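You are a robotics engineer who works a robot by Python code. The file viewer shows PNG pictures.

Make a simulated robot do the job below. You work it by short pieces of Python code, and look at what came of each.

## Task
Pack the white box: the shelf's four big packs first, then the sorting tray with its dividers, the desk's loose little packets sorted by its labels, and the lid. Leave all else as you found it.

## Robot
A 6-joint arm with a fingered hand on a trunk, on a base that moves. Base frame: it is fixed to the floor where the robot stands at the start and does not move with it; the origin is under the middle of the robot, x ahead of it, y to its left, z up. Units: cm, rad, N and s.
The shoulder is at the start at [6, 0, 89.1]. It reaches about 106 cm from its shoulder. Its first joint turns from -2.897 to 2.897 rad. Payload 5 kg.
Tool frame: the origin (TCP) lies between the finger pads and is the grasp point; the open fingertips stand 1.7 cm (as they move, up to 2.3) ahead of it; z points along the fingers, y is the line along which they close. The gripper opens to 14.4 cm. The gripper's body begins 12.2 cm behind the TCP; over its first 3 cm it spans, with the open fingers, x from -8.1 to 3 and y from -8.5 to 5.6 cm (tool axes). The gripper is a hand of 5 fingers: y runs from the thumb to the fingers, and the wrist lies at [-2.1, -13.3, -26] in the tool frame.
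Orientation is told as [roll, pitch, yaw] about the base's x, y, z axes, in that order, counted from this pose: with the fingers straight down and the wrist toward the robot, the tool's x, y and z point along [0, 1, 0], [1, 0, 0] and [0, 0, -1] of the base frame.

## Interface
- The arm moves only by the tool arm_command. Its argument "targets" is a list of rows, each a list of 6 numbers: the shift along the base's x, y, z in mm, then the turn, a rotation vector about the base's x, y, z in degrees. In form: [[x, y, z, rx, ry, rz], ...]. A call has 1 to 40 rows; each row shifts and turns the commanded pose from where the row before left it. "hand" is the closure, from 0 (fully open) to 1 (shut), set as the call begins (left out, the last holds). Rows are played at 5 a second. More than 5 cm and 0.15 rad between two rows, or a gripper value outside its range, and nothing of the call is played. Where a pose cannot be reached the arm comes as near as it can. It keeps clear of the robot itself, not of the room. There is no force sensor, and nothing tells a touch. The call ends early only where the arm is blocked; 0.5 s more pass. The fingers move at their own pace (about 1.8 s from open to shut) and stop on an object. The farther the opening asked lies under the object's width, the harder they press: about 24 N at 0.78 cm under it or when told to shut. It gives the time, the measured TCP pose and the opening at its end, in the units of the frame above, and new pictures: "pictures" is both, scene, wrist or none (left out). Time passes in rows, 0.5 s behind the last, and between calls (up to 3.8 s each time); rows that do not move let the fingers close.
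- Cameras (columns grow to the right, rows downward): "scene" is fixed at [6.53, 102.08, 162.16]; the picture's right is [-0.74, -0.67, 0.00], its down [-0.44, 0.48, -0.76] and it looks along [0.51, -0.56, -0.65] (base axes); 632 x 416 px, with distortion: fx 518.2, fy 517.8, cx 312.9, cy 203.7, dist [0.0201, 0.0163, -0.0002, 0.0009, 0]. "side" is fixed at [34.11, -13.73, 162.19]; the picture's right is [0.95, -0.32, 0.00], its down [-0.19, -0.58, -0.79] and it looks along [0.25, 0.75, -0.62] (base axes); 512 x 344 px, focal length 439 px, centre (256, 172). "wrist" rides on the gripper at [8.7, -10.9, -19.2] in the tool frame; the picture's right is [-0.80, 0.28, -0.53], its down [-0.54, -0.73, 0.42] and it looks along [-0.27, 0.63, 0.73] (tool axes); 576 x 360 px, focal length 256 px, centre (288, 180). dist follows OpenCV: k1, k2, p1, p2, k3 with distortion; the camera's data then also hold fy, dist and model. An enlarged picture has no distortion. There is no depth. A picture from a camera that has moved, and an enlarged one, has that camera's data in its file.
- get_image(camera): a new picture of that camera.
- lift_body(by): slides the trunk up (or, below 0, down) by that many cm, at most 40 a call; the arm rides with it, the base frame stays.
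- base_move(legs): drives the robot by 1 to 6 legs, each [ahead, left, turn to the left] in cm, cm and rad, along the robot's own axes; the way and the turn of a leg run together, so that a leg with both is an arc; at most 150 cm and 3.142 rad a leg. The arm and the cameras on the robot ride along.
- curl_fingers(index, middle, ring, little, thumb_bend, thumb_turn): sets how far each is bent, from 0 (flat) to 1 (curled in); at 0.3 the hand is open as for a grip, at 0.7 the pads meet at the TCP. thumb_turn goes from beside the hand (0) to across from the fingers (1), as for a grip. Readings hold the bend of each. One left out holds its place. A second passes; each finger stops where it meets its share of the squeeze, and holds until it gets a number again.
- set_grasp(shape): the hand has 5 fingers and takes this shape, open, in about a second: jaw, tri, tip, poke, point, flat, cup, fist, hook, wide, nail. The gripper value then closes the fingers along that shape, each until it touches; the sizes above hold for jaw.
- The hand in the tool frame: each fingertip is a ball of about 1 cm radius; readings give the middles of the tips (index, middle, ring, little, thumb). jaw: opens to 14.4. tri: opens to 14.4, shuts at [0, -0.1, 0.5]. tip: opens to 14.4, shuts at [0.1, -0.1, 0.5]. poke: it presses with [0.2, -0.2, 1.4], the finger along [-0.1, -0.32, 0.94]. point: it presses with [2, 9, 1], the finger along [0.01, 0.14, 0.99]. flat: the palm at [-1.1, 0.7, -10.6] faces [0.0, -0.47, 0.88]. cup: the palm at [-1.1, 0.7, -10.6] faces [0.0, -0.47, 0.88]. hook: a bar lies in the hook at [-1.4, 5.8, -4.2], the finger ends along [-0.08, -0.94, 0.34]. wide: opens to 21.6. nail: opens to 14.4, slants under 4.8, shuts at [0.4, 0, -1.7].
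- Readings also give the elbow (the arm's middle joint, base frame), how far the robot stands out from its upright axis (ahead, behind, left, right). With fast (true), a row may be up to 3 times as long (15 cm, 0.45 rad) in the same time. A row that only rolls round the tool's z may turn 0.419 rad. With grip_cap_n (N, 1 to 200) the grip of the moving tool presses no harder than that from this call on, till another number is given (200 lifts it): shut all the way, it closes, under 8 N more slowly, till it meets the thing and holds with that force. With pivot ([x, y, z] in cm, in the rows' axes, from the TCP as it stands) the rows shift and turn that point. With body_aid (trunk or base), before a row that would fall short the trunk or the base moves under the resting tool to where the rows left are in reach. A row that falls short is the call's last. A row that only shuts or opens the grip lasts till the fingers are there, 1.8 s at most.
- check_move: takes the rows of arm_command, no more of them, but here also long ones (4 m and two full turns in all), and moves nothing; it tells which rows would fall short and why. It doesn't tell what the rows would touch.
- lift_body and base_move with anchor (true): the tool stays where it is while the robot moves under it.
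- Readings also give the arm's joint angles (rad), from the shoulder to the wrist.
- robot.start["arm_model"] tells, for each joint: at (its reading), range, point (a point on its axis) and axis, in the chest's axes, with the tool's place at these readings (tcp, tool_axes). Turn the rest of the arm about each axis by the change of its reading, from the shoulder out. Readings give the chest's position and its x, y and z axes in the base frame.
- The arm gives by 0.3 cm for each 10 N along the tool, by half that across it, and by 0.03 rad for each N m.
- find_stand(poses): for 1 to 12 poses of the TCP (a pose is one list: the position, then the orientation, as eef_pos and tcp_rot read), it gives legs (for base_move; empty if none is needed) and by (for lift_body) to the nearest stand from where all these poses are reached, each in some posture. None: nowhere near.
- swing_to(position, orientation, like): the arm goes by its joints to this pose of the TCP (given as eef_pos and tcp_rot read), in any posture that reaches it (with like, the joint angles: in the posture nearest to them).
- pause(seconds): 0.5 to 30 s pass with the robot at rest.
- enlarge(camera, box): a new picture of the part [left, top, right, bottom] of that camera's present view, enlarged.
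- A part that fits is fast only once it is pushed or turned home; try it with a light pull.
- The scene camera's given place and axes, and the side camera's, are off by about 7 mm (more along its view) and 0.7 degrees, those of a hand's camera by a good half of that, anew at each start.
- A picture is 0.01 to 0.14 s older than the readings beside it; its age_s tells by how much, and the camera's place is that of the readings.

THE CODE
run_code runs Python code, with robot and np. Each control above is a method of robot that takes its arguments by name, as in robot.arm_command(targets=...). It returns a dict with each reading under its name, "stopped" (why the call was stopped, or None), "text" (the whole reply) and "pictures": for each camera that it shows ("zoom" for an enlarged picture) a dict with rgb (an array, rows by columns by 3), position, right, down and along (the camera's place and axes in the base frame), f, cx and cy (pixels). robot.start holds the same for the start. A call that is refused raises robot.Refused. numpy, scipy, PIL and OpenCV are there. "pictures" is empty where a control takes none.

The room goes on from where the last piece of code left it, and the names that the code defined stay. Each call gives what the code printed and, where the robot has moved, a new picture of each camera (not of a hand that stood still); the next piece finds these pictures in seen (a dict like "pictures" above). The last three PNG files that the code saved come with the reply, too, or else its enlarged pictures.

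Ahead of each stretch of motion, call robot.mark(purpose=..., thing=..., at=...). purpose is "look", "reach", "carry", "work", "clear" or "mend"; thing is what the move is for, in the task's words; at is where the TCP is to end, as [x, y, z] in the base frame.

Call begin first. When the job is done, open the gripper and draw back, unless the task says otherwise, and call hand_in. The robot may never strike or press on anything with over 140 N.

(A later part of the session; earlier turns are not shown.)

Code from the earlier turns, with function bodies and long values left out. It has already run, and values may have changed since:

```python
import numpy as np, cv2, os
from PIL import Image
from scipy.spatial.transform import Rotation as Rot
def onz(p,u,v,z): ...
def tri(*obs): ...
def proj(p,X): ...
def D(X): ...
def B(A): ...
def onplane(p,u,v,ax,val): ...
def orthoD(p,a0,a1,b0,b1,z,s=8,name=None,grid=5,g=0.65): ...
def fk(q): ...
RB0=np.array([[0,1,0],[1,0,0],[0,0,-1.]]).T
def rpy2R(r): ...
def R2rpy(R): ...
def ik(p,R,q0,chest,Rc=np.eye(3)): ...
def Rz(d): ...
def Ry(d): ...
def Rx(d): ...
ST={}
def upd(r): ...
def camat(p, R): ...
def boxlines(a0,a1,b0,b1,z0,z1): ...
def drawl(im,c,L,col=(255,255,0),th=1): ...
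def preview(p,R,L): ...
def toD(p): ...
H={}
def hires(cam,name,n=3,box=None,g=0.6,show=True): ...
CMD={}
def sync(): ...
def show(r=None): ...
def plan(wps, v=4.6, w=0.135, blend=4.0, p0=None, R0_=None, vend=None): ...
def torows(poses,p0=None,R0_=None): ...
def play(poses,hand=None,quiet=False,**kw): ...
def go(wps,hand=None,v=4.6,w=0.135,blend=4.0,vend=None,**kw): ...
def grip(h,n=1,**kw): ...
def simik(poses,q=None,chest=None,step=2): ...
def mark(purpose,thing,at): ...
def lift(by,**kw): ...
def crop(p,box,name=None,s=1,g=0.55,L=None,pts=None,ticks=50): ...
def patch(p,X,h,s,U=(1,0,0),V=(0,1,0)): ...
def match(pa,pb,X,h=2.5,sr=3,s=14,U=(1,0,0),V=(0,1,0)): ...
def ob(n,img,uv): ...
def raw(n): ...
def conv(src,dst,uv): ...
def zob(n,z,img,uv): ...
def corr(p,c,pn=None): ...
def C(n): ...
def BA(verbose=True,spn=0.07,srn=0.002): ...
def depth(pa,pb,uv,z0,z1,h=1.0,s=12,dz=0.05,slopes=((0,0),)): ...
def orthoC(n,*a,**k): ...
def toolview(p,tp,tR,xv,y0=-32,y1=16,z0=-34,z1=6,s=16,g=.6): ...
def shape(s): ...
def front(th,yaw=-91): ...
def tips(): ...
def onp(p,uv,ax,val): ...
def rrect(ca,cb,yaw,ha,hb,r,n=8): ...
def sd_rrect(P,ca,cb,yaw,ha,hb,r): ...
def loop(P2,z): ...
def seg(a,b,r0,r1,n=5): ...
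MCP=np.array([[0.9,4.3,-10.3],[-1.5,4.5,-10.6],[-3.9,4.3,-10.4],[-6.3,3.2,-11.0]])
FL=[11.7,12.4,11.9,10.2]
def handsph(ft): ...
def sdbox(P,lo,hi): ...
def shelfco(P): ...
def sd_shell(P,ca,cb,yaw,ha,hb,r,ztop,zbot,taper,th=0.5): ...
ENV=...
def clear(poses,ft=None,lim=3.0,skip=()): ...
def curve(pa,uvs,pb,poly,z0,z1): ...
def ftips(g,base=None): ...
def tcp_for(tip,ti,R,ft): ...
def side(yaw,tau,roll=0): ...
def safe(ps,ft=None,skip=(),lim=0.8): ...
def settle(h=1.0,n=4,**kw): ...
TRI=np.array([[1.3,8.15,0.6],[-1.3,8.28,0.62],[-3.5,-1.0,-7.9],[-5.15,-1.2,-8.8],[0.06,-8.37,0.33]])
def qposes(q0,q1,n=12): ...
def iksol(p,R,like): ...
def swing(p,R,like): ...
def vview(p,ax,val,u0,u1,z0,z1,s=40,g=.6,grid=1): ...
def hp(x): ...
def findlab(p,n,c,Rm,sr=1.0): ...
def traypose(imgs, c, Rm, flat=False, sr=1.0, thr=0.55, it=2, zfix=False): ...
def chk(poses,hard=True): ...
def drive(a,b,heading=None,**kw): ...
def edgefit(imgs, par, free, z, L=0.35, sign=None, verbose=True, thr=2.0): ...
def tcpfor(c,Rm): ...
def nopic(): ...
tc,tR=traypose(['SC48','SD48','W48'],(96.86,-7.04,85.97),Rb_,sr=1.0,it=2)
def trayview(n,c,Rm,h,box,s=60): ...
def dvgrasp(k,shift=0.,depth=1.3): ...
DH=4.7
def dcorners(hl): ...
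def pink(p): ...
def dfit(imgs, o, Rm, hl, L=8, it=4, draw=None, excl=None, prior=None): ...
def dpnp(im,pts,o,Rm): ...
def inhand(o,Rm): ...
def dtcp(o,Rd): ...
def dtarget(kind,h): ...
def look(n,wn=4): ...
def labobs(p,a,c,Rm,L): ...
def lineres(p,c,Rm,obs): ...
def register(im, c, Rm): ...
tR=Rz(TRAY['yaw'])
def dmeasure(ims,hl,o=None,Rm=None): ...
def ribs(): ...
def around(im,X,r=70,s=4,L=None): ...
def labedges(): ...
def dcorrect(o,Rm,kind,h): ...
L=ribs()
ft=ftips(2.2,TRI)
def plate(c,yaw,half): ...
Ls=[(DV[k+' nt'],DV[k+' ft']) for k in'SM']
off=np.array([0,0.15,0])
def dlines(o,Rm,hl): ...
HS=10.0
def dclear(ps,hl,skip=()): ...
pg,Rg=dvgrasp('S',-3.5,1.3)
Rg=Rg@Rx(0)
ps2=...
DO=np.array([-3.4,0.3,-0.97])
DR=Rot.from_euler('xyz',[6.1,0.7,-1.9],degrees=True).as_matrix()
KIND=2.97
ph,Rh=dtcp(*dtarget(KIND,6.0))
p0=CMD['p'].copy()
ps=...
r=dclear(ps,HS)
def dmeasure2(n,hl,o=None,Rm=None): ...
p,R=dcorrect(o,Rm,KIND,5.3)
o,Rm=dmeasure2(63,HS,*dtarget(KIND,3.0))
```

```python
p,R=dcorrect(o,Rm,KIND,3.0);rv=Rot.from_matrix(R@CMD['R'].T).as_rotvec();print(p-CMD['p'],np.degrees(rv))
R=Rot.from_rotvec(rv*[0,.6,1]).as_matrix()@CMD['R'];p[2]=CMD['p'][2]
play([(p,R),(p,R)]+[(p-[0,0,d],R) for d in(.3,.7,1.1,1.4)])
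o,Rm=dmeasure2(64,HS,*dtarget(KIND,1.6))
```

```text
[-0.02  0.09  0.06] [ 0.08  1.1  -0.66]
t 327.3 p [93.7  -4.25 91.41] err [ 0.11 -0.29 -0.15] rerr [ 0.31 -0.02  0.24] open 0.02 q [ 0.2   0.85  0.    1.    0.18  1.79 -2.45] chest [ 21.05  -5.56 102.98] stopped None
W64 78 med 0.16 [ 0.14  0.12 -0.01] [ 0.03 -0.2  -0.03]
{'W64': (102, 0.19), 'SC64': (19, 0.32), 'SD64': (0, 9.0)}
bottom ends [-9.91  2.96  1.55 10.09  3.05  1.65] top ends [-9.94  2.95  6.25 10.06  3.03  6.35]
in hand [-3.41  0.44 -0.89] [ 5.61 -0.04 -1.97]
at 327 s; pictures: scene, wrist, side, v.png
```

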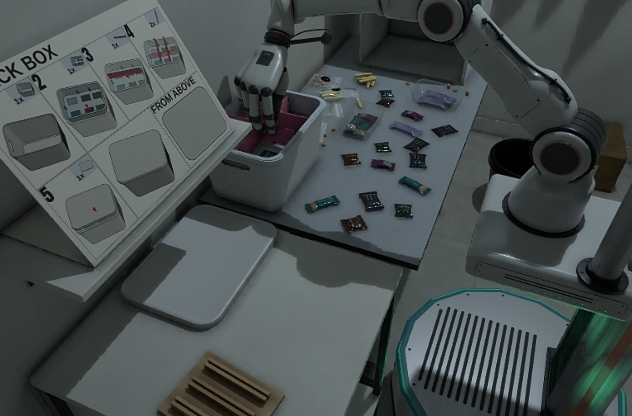

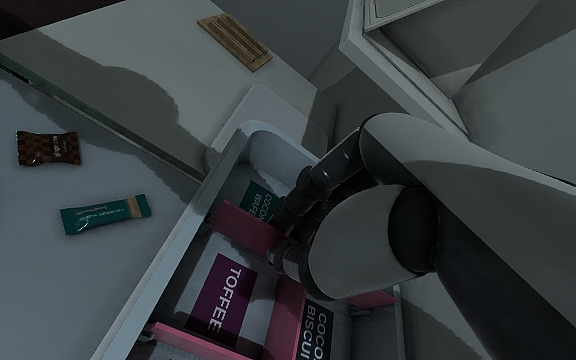

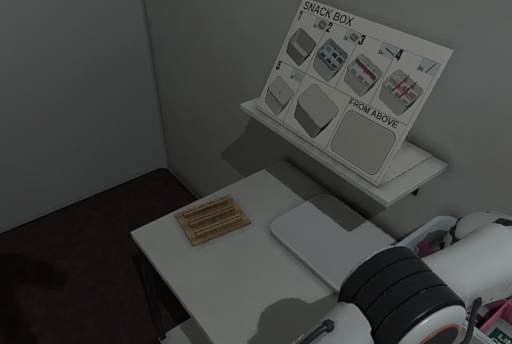

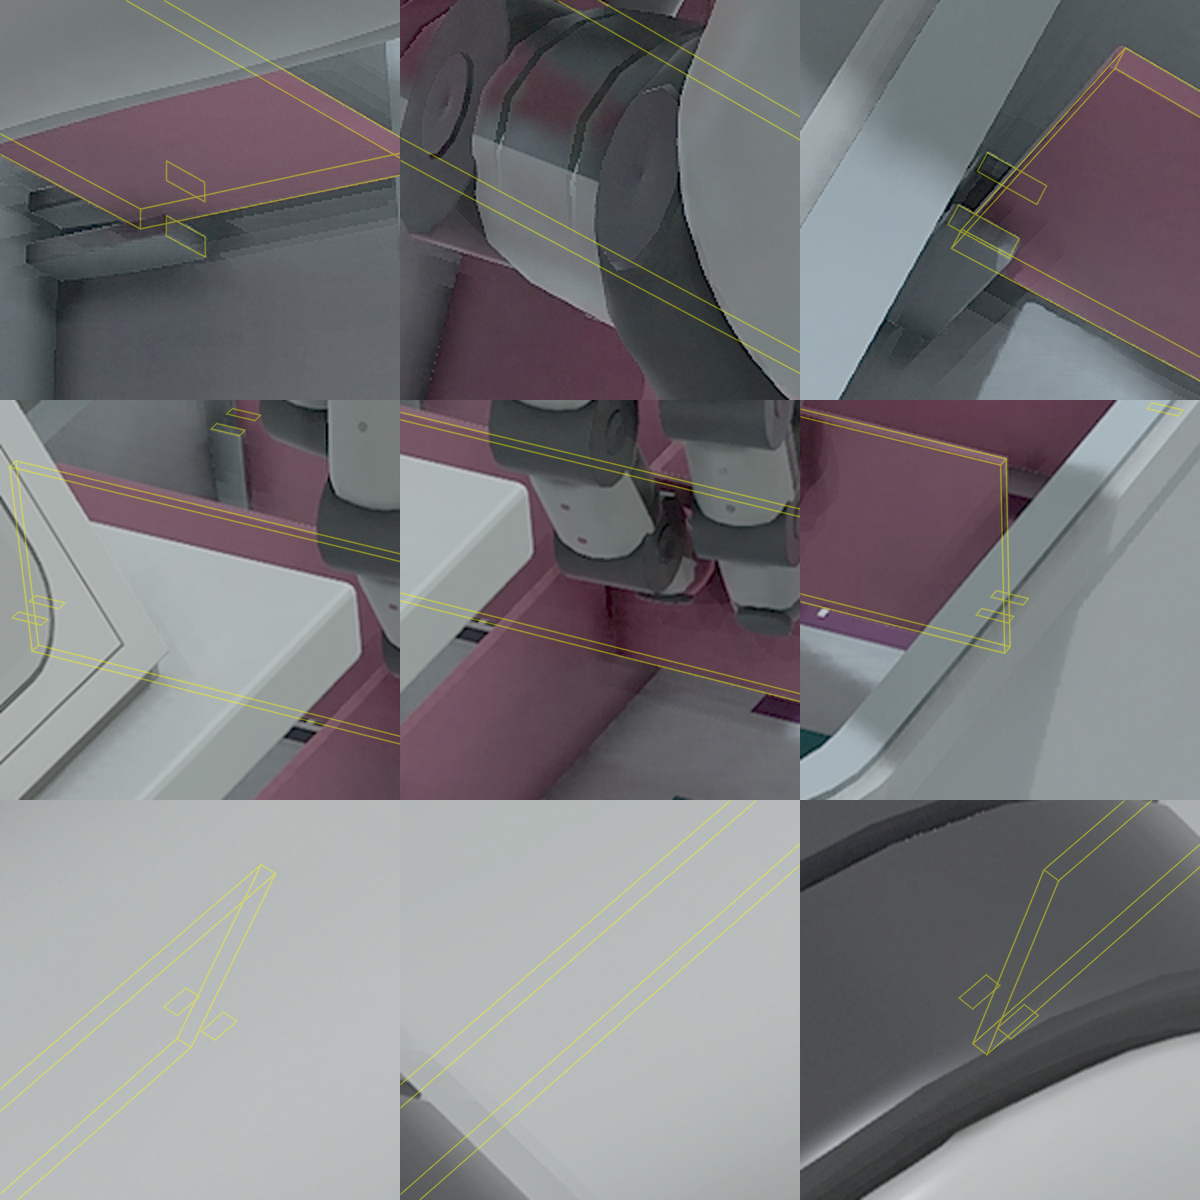

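```python
p,R=CMD['p'].copy(),CMD['R'].copy()
mark('work','short divider',p-[0,0,2.0])
play([(p-[0,0,d],R) for d in(.5,1.0,1.5,1.8,2.05)])
o,Rm=dmeasure2(65,HS,*dtarget(KIND,0))
hires('scene','SC66',n=6,box=(295,60,480,250),show=False)
hires('wrist','W66',n=4,box=(0,90,200,280),show=False)
orthoC('SC66',48,92,-72,10,73.7,s=16,name='pk',grid=5);None
```

```text
t 328.6 p [93.77 -4.22 89.85] err [ 0.18 -0.26  0.34] rerr [ 0.42 -0.14  0.17] open 0.02 q [ 0.21  0.86  0.    1.01  0.2   1.76 -2.45] chest [ 21.01  -5.55 103.  ] stopped None
W65 73 med 0.16 [0.11 0.16 0.04] [ 0.02 -0.16 -0.09]
{'W65': (78, 0.14), 'SC65': (26, 0.26), 'SD65': (0, 9.0)}
bottom ends [-9.92  2.88  0.06 10.08  3.07 -0.1 ] top ends [-9.88  2.85  4.76 10.11  3.04  4.6 ]
in hand [-3.4   0.37 -0.83] [ 5.52  0.87 -2.24]
at 329 s; pictures: scene, wrist, side, v.png, pk.png
```

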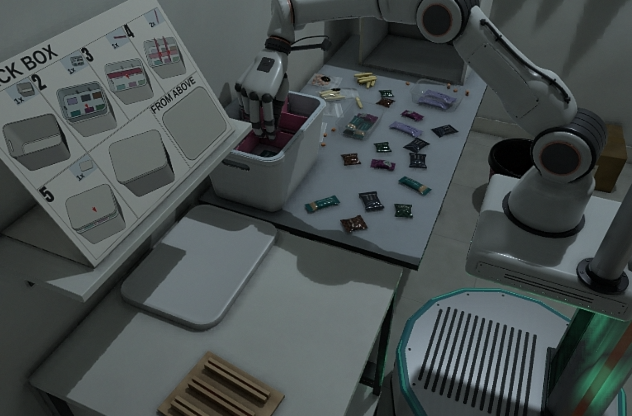

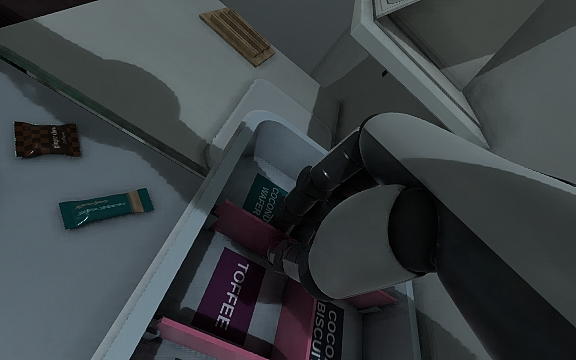

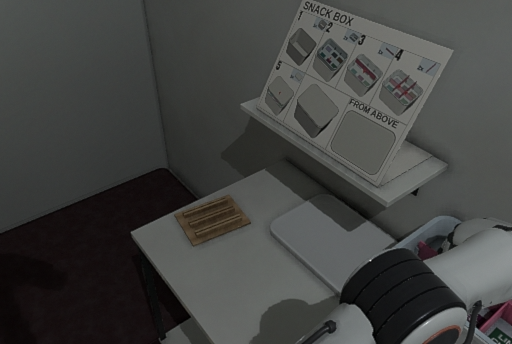

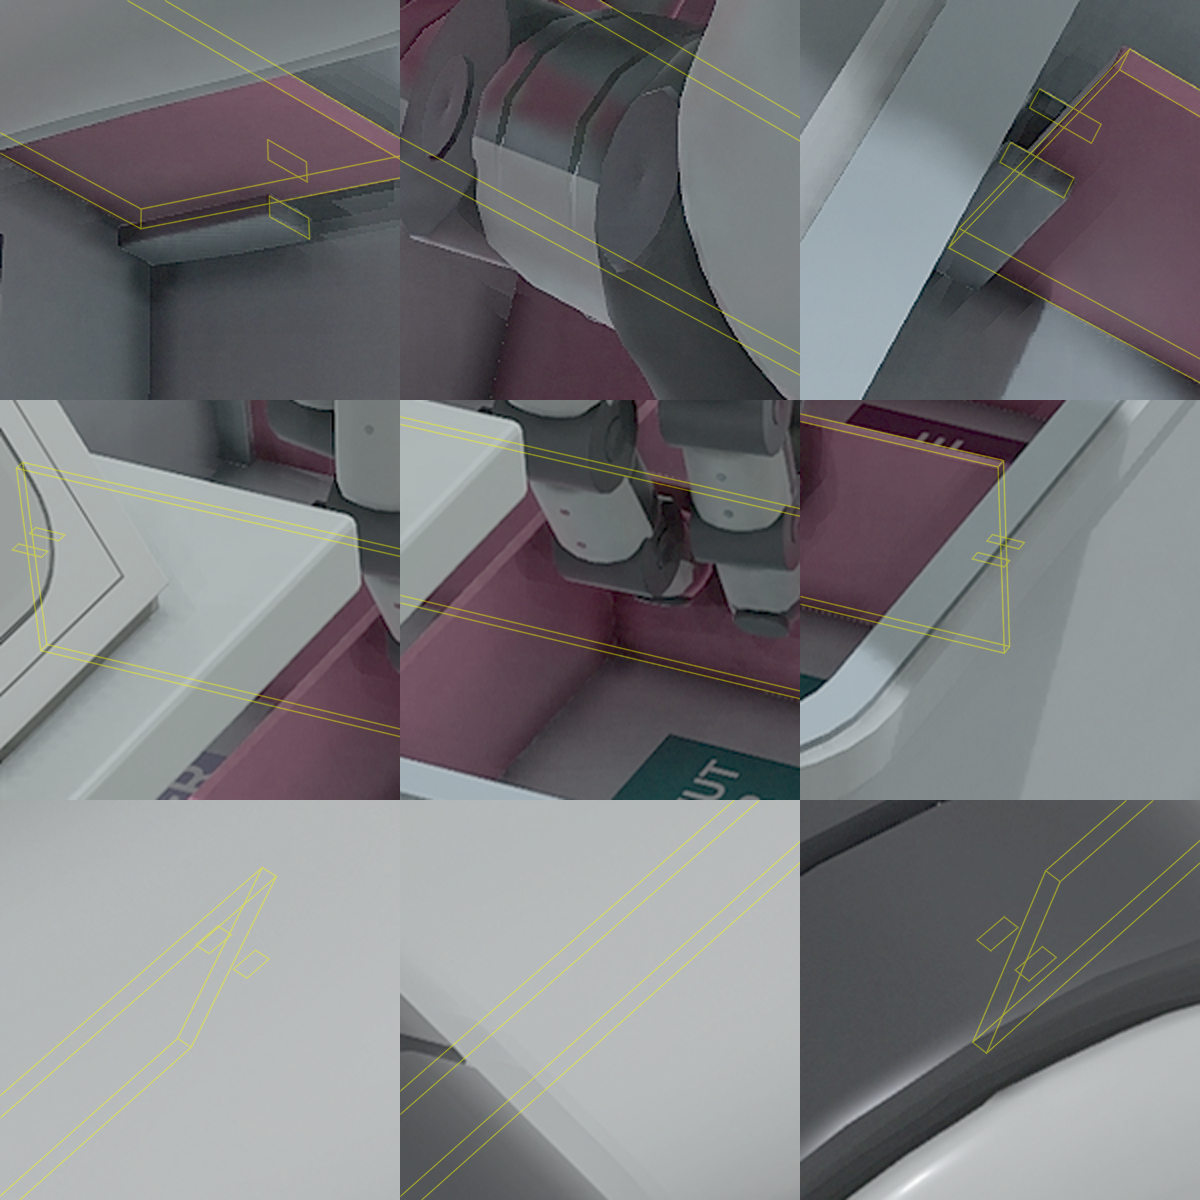

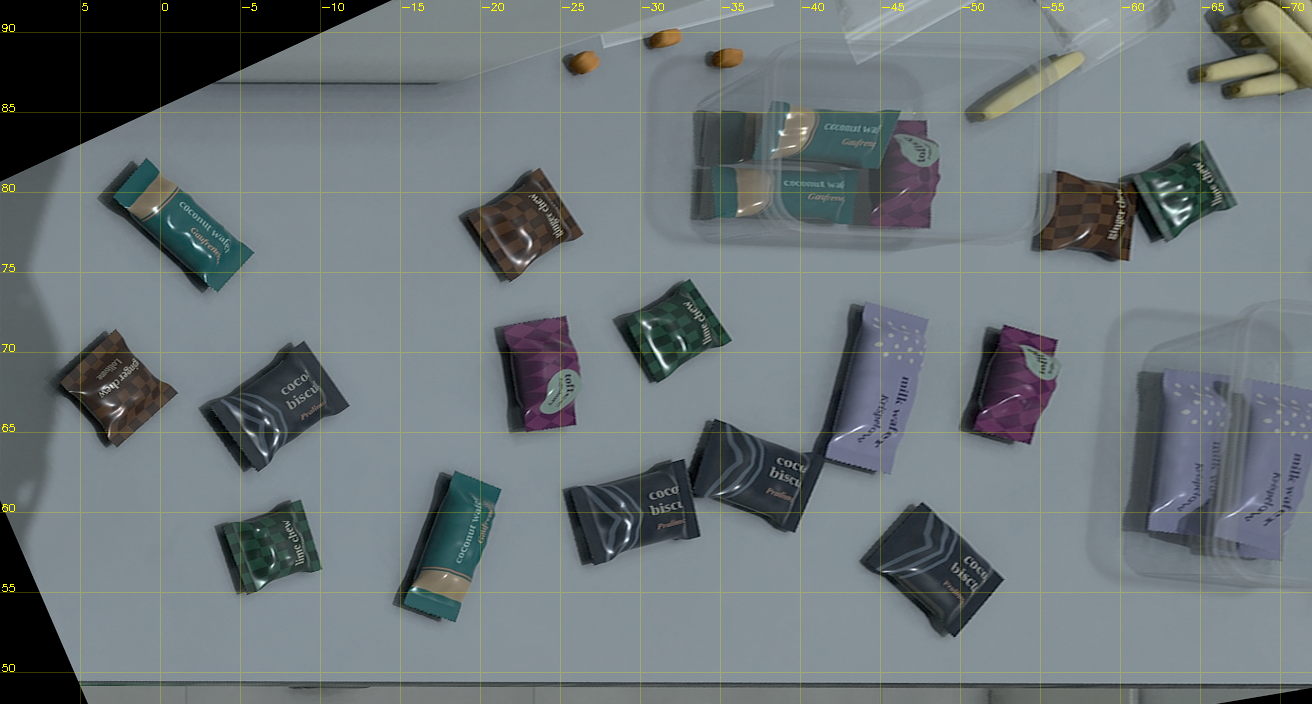

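```python
ENV['div1']=plate(tc+[0,2.97,2.35],0,(10,.15,2.35))
a=orthoC('SC66',62,84,-8,9,73.7,s=36,grid=2);b=orthoC('W66',62,84,-8,9,73.7,s=36,grid=2)
Image.fromarray(np.hstack([a,b])).save('v.png')
Image.fromarray(np.vstack([np.hstack([around('SC66',np.array([x,y,73.7]),r=100,s=2) for x,y in row]) for row in[[(77.8,-1.3),(67.6,2.7),(66.4,-7.3)],[(57.7,-7.2),(68.6,-24),(67.6,-45)]]])).save('v2.png')
print(C('SC66')['position'],C('W66')['position'])
```

```text
[ 39.66  93.84 161.85] [ 84.39 -16.03 107.6 ]
at 329 s; pictures: v.png, v2.png
```

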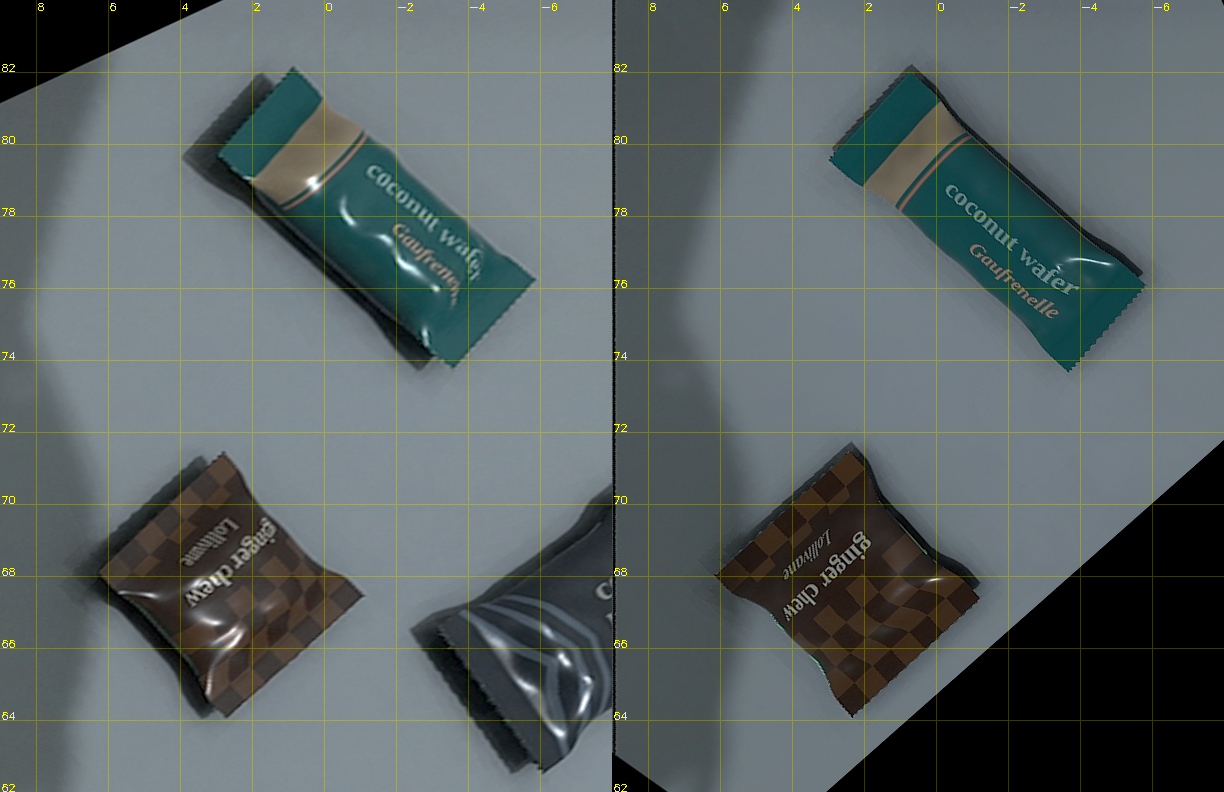

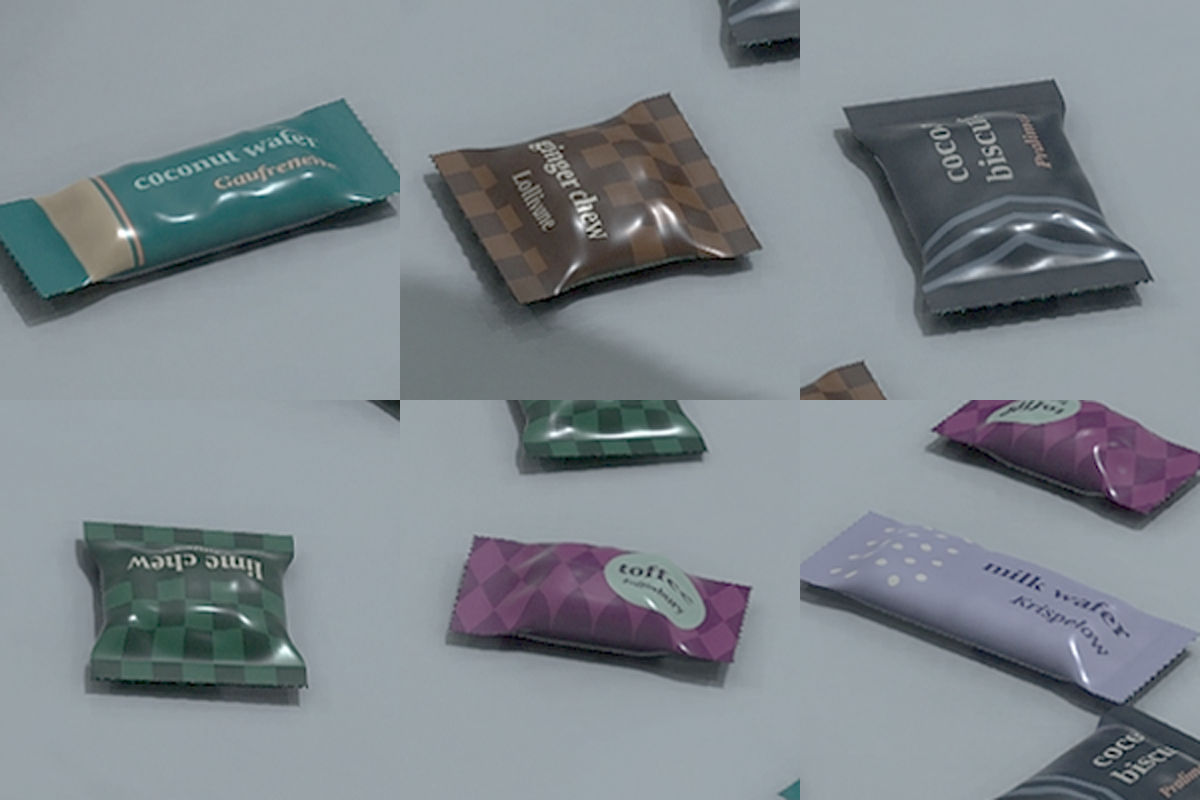

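```python
PK0={'cocoA':[(147,159),(113,194),(218,291),(254,252)],'gingA':[(116,331),(62,378),(116,446),(177,392)],'biscA':[(207,402),(257,471),(349,405),(304,342)],
'limeA':[(223,521),(246,593),(322,568),(300,501)],'cocoB':[(456,471),(501,489),(456,622),(404,606)],'gingB':[(468,215),(511,281),(583,234),(540,169)],
'toffA':[(504,324),(567,316),(576,425),(513,431)],'limeB':[(621,320),(657,382),(731,341),(689,280)],'biscB':[(569,487),(593,565),(700,537),(685,460)],
'biscC':[(714,419),(693,492),(795,532),(826,454)],'milk':[(866,302),(928,320),(892,473),(827,461)],'toffB':[(1004,325),(1057,338),(1031,444),(973,430)],
'biscD':[(923,503),(865,566),(955,636),(1004,579)],'gingC':[(1057,171),(1040,249),(1130,261),(1138,182)],'limeC':[(1135,180),(1166,241),(1238,202),(1203,141)]}
PC={k:np.array([[92-y/16,10-x/16,73.7] for x,y in v]) for k,v in PK0.items()}
for k,v in PC.items():
    c=v.mean(0);best=[]
    for n in H:
        if n[0]!='W' or 'cam' not in H[n]:continue
        p=C(n);d=c-p['position']
        if d@p['along']<5:continue
        uv=proj(p,v);h,w=p['rgb'].shape[:2]
        if uv.min()>3 and uv[:,0].max()<w-3 and uv[:,1].max()<h-3: best.append((round(p['f']/np.linalg.norm(d),1),n))
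    print(k,c[:2],sorted(best)[::-1][:7])
```

```text
cocoA [78.   -1.44] [(np.float64(27.4), 'W66'), (np.float64(24.8), 'W60'), (np.float64(23.9), 'W59'), (np.float64(23.1), 'W58'), (np.float64(22.3), 'W57'), (np.float64(15.4), 'W40'), (np.float64(14.2), 'W39')]
gingA [67.83  2.64] [(np.float64(24.4), 'W66'), (np.float64(14.1), 'W42'), (np.float64(12.2), 'W1'), (np.float64(10.1), 'W0')]
biscA [66.69 -7.45] [(np.float64(12.6), 'W42'), (np.float64(11.8), 'W1'), (np.float64(9.3), 'W0')]
limeA [57.89 -7.05] [(np.float64(12.6), 'W1'), (np.float64(9.9), 'W0')]
cocoB [ 57.81 -18.39] [(np.float64(11.7), 'W1'), (np.float64(9.0), 'W0')]
gingB [ 77.95 -22.84] [(np.float64(10.7), 'W39'), (np.float64(9.9), 'W1'), (np.float64(9.7), 'W42'), (np.float64(7.7), 'W0')]
toffA [ 68.62 -23.75] [(np.float64(10.5), 'W1'), (np.float64(8.1), 'W0')]
limeB [ 71.33 -32.16] [(np.float64(9.7), 'W1'), (np.float64(9.2), 'W42'), (np.float64(7.5), 'W0')]
biscB [ 59.98 -29.8 ] [(np.float64(10.5), 'W1'), (np.float64(8.0), 'W0')]
biscC [ 62.36 -37.31] [(np.float64(9.8), 'W1'), (np.float64(7.4), 'W0')]
milk [ 67.69 -44.89] [(np.float64(8.9), 'W1'), (np.float64(6.9), 'W0')]
toffB [ 67.98 -53.52] [(np.float64(8.3), 'W1'), (np.float64(6.4), 'W0')]
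biscD [ 56.31 -48.55] [(np.float64(9.1), 'W1'), (np.float64(6.9), 'W0')]
gingC [ 78.52 -58.2 ] [(np.float64(15.0), 'W36'), (np.float64(13.7), 'W14'), (np.float64(7.7), 'W1'), (np.float64(6.0), 'W0')]
limeC [ 80.06 -64.09] [(np.float64(14.2), 'W2'), (np.float64(13.9), 'W36'), (np.float64(13.1), 'W14'), (np.float64(8.0), 'W5'), (np.float64(7.3), 'W1'), (np.float64(5.8), 'W0')]
at 329 s; pictures: none, as the robot has not moved
```

```python
rows=[]
for im in['SC66','W1']:
    rows.append(np.hstack([orthoC(im,PC[k].mean(0)[0]-5,PC[k].mean(0)[0]+5,PC[k].mean(0)[1]-5,PC[k].mean(0)[1]+5,73.7,s=30,grid=2,g=.5)[:300,:300] for k in['biscA','limeA','toffA','biscB','milk']]))
Image.fromarray(np.vstack(rows)).save('v.png');print(C('W1')['position'])
a=orthoC('W1',48,92,-72,10,73.7,s=16,name='v2',grid=5)
```

```text
[ 32.08  15.31 123.99]
at 329 s; pictures: v.png, v2.png
```

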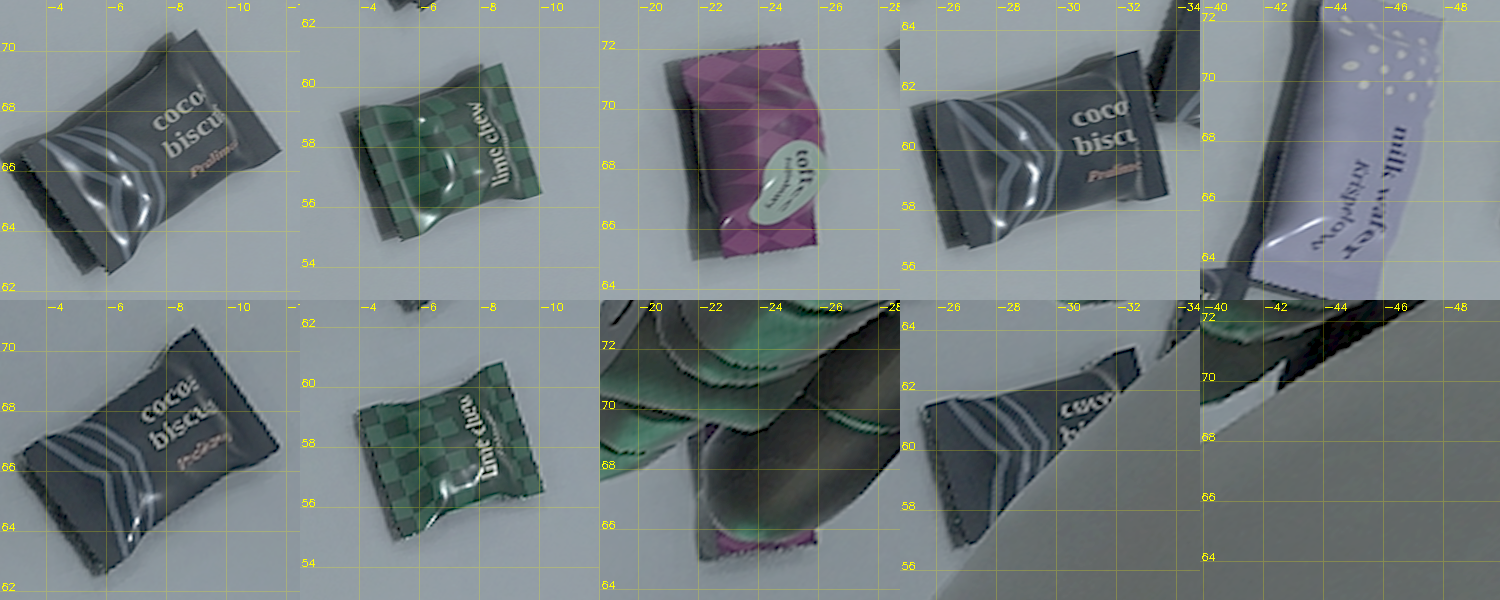

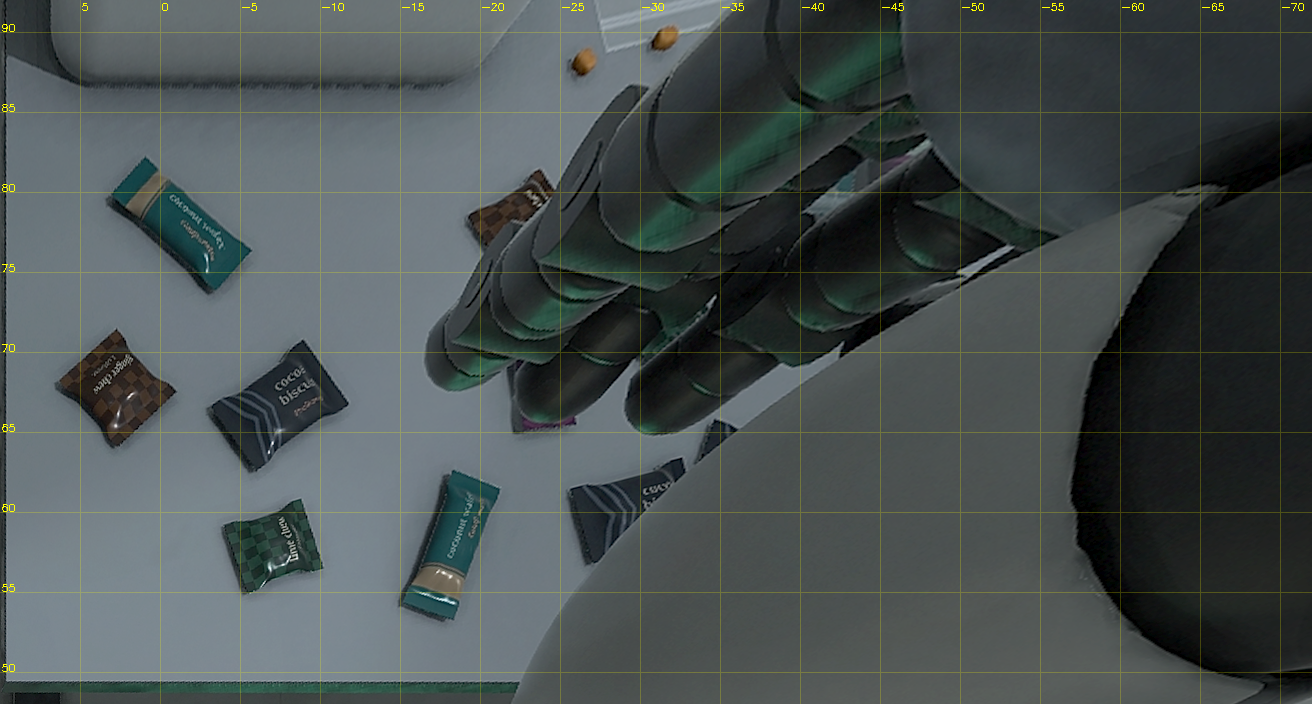

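```python
KD={'coco':dict(t=1.4,w=2.95,name='coconut wafer'),'ging':dict(t=1.2,w=3.9,name='ginger chew'),'bisc':dict(t=1.55,w=4.25,name='cocoa biscuit'),'lime':dict(t=1.35,w=3.8,name='lime chew'),'toff':dict(t=1.8,w=3.2,name='toffee'),'milk':dict(t=1.6,w=3.5,name='milk wafer')}
ZD=72.95;PK={}
cam=C('SC66')['position']
for k,v in PC.items():
    kd=KD[k[:4]];z=ZD+kd['t']/2;q=cam+(v-cam)*((z-cam[2])/(73.7-cam[2]))
    c=q.mean(0);u=(q[0]+q[1]-q[2]-q[3])/2;ln=np.linalg.norm(u);sw=(np.linalg.norm(q[0]-q[1])+np.linalg.norm(q[2]-q[3]))/2
    yaw=(np.degrees(np.arctan2(u[1],u[0]))+180)%180-90
    PK[k]=dict(c=c,yaw=yaw,l=ln,sw=sw,**kd);print(k,c[:2],round(yaw,1),round(ln,2),round(sw,2))
    ENV['p_'+k]=plate(c,yaw,(sw/2-.15,ln/2,kd['t']/2))
def pgrasp(k,flip=0):
    P=PK[k];R=Rz(P['yaw']+flip)@Ry(2)@RB0
    return np.array([P['c'][0],P['c'][1],ZD+1.58])-R@[0,-0.08,0],R
print(pgrasp('toffA')[1]@np.array([[0,3,.6],[0,-3,.4]]).T)
for k in PK:
    p,R=pgrasp(k);print('--',k);clear([(p,R),(p+[0,0,3],R),(p+[0,0,10],R)],ftips(PK[k]['w']+2,TRI),skip=('desk','p_'+k),lim=2)
    chk(plan([(np.array([75,-10,100]),None),(p+[0,0,8],R),(p,R)],v=12,w=.35),hard=False)
nopic()
```

```text
cocoA [78.02 -1.49] -41.9 8.9 3.19
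gingA [67.88  2.49] -48.3 5.41 4.79
biscA [66.68 -7.42] 33.7 7.1 5.08
limeA [57.91 -7.13] 16.4 4.99 4.57
cocoB [ 57.82 -18.45] 70.1 8.91 3.22
gingB [ 78.02 -23.04] 32.9 5.37 4.91
toffA [ 68.58 -23.55] -85.2 6.76 3.96
limeB [ 71.36 -32.26] 29.7 5.11 4.56
biscB [ 59.98 -29.76] 13.9 7.18 5.0
biscC [ 62.35 -37.28] -19.3 7.08 5.0
milk [ 67.67 -44.81] 76.5 10.02 4.08
toffB [ 67.94 -53.26] 74.9 6.82 3.56
biscD [ 56.31 -48.51] -40.5 7.02 5.02
gingC [ 78.58 -58.46] -7.7 5.4 4.98
limeC [ 80.1  -64.23] 29.1 5.01 4.34
[[ 0.25 -0.25]
 [-2.97  3.  ]
 [-0.7  -0.3 ]]
-- cocoA
clear {'box': (0.7, 'index', 2), 'tray': (1.5, 'index', 2)} of 3
every row is in reach
-- gingA
clear {} of 3
every row is in reach
-- biscA
clear {'p_limeA': (1.6, 'thumb', 0)} of 3
every row is in reach
-- limeA
clear {'p_biscA': (-0.2, 'middle', 0)} of 3
would fall short: row 6, 7, 8, 9, 10 (row 6: joint 3 at its end (1 is at the shoulder); short by 0.3 cm and 0.017 rad; no clear posture reaches the last pose from here; it does with the base -7.1 cm ahead and 7.1 to the left; it does with the tool turned by [-0.297, 0.419, 0.0] rad about the base axes; with body_aid the robot looks for a place from which the rows are in reach)
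-- cocoB
clear {} of 3
every row is in reach
-- gingB
clear {'box': (-0.5, 'middle', 2), 'p_toffA': (1.5, 'thumb', 0), 'tray': (0.5, 'middle', 2)} of 3
every row is in reach
-- toffA
clear {'p_limeB': (1.1, 'index', 0)} of 3
every row is in reach
-- limeB
clear {'tub2': (-1.1, 'middle', 0), 'p_biscC': (1.2, 'thumb', 0)} of 3
every row is in reach
-- biscB
clear {'p_toffA': (1.0, 'index', 0)} of 3
every row is in reach
-- biscC
clear {'p_biscB': (1.0, 'thumb', 0), 'p_milk': (1.4, 'middle', 0)} of 3
every row is in reach
-- milk
clear {'p_toffB': (1.7, 'thumb', 0)} of 3
every row is in reach
-- toffB
clear {'tub1': (-1.1, 'thumb', 0), 'p_milk': (0.9, 'middle', 0)} of 3
every row is in reach
-- biscD
clear {'tub1': (1.9, 'middle', 0)} of 3
every row is in reach
-- gingC
clear {'p_limeC': (0.9, 'middle', 0)} of 3
every row is in reach
-- limeC
clear {'sticks': (0.9, 'middle', 0), 'p_gingC': (1.3, 'index', 0)} of 3
would fall short: row 8, 9, 10, 11 (row 8: the arm is stretched; short by 3.4 cm and 0.052 rad; no clear posture reaches the last pose from here; it does with the base 0.0 cm ahead and -10.0 to the left; it does with the tool turned by [-0.349, -0.384, 0.017] rad about the base axes; with body_aid the robot looks for a place from which the rows are in reach)
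at 329 s; pictures: scene, wrist, side, none.png
```

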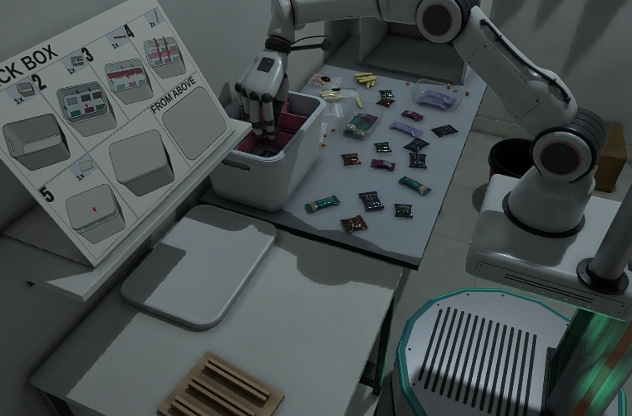

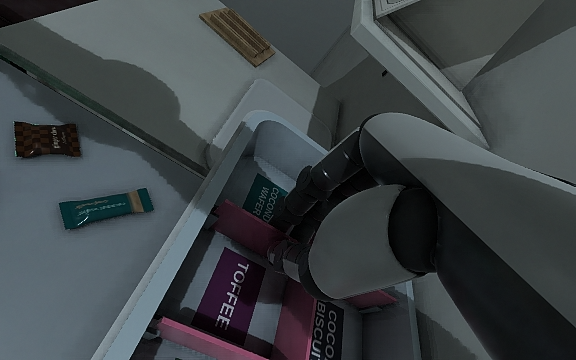

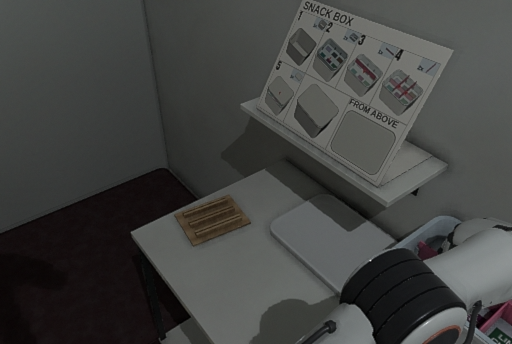

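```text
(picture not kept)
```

```python
def handov(im,ft,r=230,s=2.5,ctr=(0,0,-7)):
    p=C(im);tp,tR_=H[im]['tp'],H[im]['tR'];X=tp+tR_@np.array(ctr);u,v=proj(p,X)[0].astype(int)
    u=int(np.clip(u,r,p['rgb'].shape[1]-r));v=int(np.clip(v,r,p['rgb'].shape[0]-r));q=crop(p,(u-r,v-r,u+r,v+r),s=s,g=.5);a=q['rgb'].copy()
    S_,N=handsph(ft);P=tp+S_[:,:3]@tR_.T
    for (uu,vv),Pp,rr,n in zip(proj(q,P),P,S_[:,3],N):
        if n in('index','thumb'):cv2.circle(a,(int(uu),int(vv)),int(q['f']*rr/((Pp-q['position'])@q['along'])),(255,255,0),1)
    return a
f0=np.array([[1.18,.9,.59],[-1.21,.63,.44],[-3.57,-.64,-9.23],[-5.26,-.8,-9.97],[.05,-1.08,.45]])
Image.fromarray(handov('SC51',f0,r=200,s=2.5)).save('v.png')
S_,N=handsph(ftips(5.8,TRI));print(S_[N=='index'],S_[N=='thumb'],MCP,FL)
p=C('SC66');u,v=proj(p,np.array([72,-50,75]))[0].astype(int)
Ls=[]
import inspect
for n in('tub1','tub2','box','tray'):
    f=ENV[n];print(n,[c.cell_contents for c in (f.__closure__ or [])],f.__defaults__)
crop(p,(0,0,p['rgb'].shape[1],min(700,p['rgb'].shape[0])),'v2',s=1.3);None
```

```text
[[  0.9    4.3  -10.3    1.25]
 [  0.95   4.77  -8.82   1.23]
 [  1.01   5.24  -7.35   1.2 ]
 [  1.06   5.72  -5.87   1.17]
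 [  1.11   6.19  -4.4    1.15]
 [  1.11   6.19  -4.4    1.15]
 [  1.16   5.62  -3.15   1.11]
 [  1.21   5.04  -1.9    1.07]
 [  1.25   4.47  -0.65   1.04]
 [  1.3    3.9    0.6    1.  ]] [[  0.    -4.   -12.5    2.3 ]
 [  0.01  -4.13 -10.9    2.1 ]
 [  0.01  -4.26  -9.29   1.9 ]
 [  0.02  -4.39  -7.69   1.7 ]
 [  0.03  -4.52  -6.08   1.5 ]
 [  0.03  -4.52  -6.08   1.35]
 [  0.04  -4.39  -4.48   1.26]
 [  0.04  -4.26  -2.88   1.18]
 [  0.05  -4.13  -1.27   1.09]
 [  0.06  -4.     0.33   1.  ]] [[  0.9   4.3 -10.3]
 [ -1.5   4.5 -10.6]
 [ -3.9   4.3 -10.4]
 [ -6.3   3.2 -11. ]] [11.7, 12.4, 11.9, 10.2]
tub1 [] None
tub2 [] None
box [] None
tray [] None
at 329 s; pictures: v.png, v2.png
```

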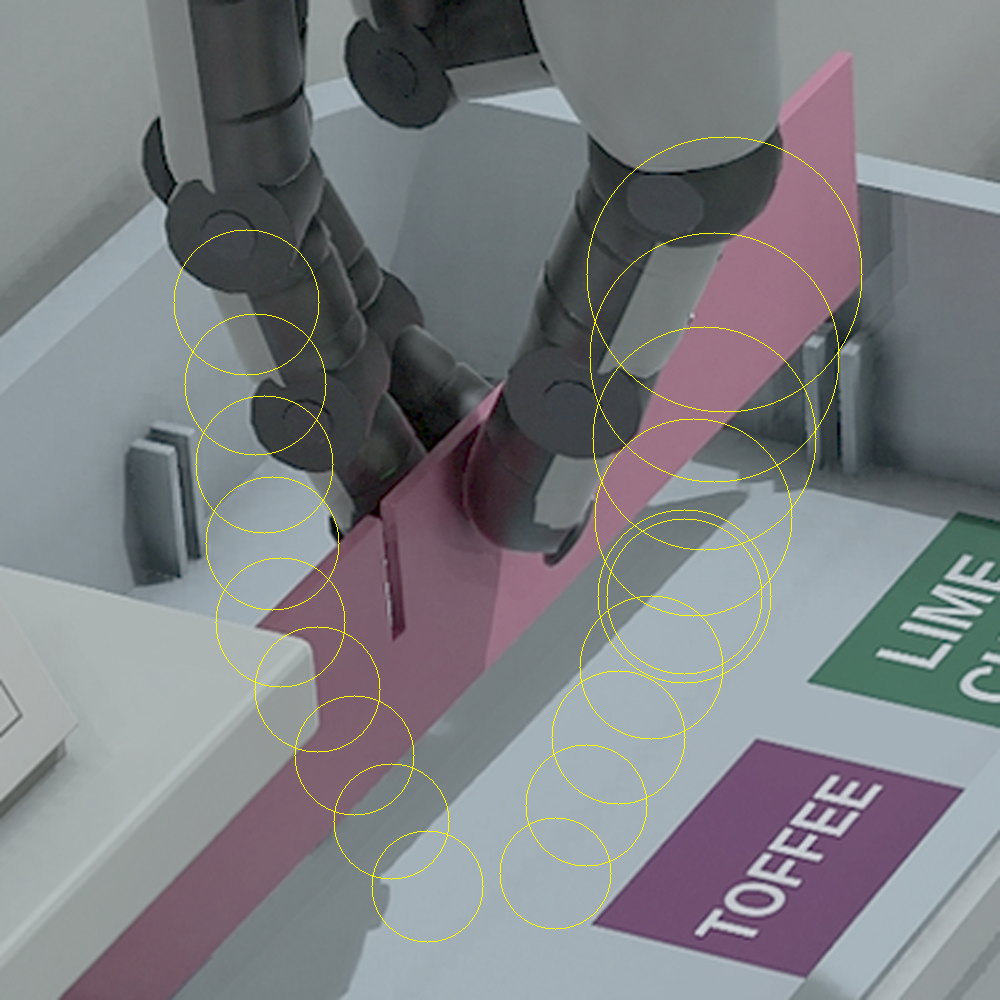

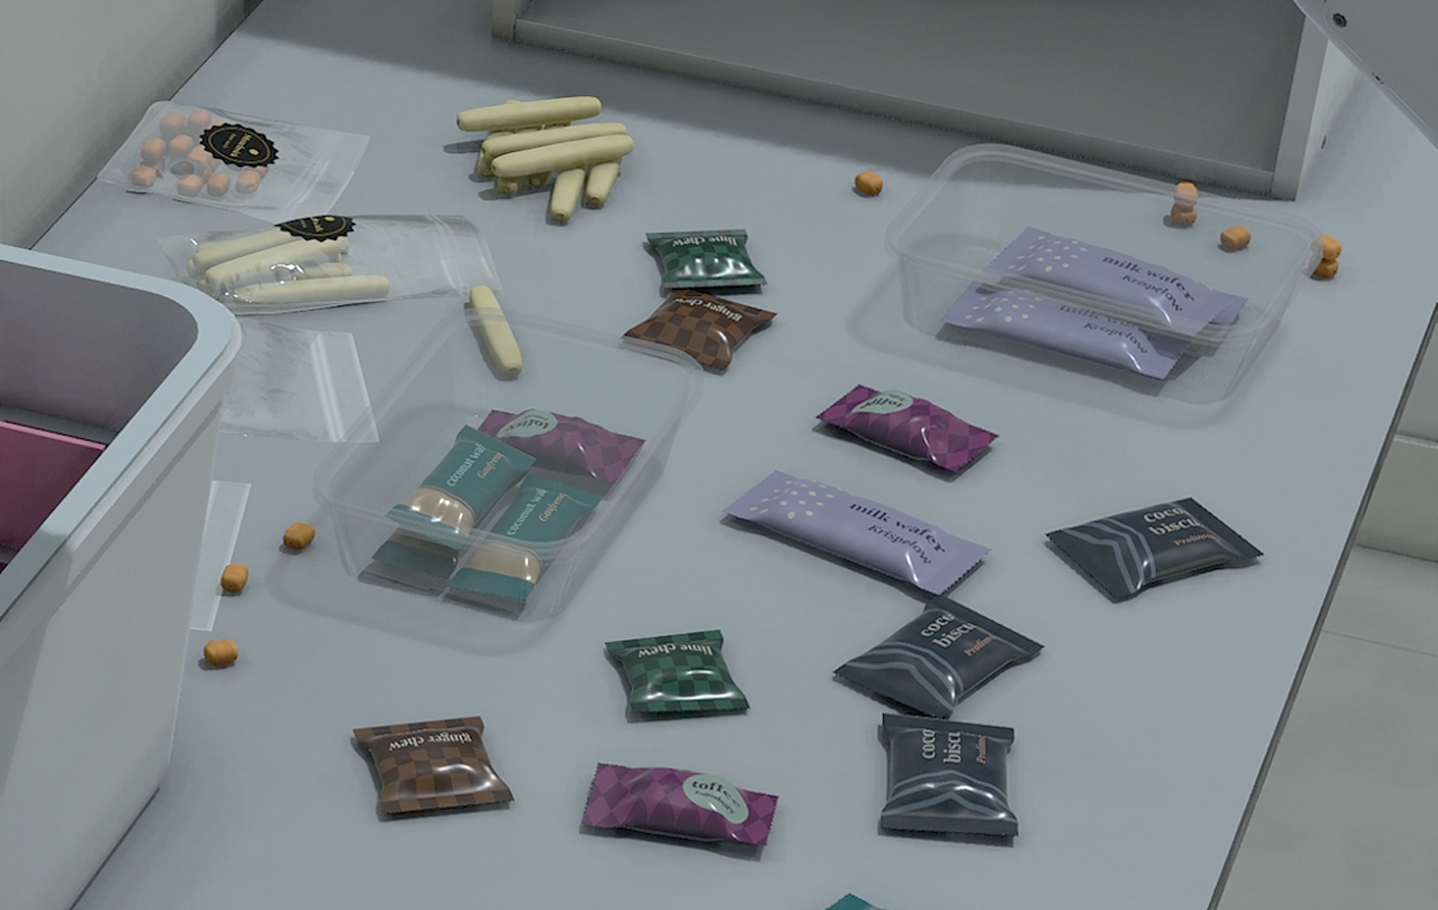

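```python
q=H['v2']
for nm,base,rim in[('tub2',[(352,582),(535,622),(672,455),(485,415)],[(303,495),(568,562),(715,360),(462,298)]),('tub1',[(902,322),(1225,405),(1292,300),(975,235)],[(872,258),(1258,358),(1338,220),(962,135)])]:
    Bp=np.array([onz(q,u,v,73.05) for u,v in base]);print(nm,Bp[:,:2].ravel(),Bp.mean(0))
    for z in(76,77,78,79):
        Rp=np.array([onz(q,u,v,z) for u,v in rim]);print(z,Rp[:,:2].ravel(),Rp.mean(0))
print([ (n,ENV[n](np.array([[80,-40,90.],[62,-65,90.]]))) for n in('tub1','tub2')])
Image.fromarray(np.hstack([orthoC('SC66',50,92,-76,-26,77.3,s=14,grid=5,g=.8),orthoC('SC66',50,92,-76,-26,73.05,s=14,grid=5,g=.8)])).save('v.png')
```

```text
tub2 [ 85.51 -34.07  77.82 -34.27  76.64 -48.43  84.94 -48.36] [ 81.23 -41.28  73.05]
76 [ 88.06 -34.93  76.74 -34.5   76.05 -51.67  87.59 -52.37] [ 82.11 -43.37  76.  ]
77 [ 87.49 -33.43  76.31 -33.01  75.62 -49.98  87.04 -50.67] [ 81.62 -41.77  77.  ]
78 [ 86.93 -31.93  75.88 -31.51  75.2  -48.28  86.48 -48.97] [ 81.12 -40.17  78.  ]
79 [ 86.37 -30.43  75.45 -30.02  74.78 -46.59  85.92 -47.26] [ 80.63 -38.57  79.  ]
tub1 [ 70.69 -63.11  56.14 -61.72  55.27 -71.91  69.71 -72.13] [ 62.95 -67.22  73.05]
76 [ 72.33 -62.8   55.11 -60.92  54.27 -74.37  71.63 -75.64] [ 63.33 -68.43  76.  ]
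77 [ 71.95 -60.98  54.93 -59.12  54.1  -72.41  71.26 -73.66] [ 63.06 -66.54  77.  ]
78 [ 71.57 -59.15  54.75 -57.31  53.93 -70.45  70.88 -71.69] [ 62.78 -64.65  78.  ]
79 [ 71.19 -57.33  54.57 -55.51  53.76 -68.49  70.51 -69.71] [ 62.51 -62.76  79.  ]
[('tub1', array([22.94, 12.5 ])), ('tub2', array([12.5 , 24.38]))]
at 329 s; pictures: v.png
```

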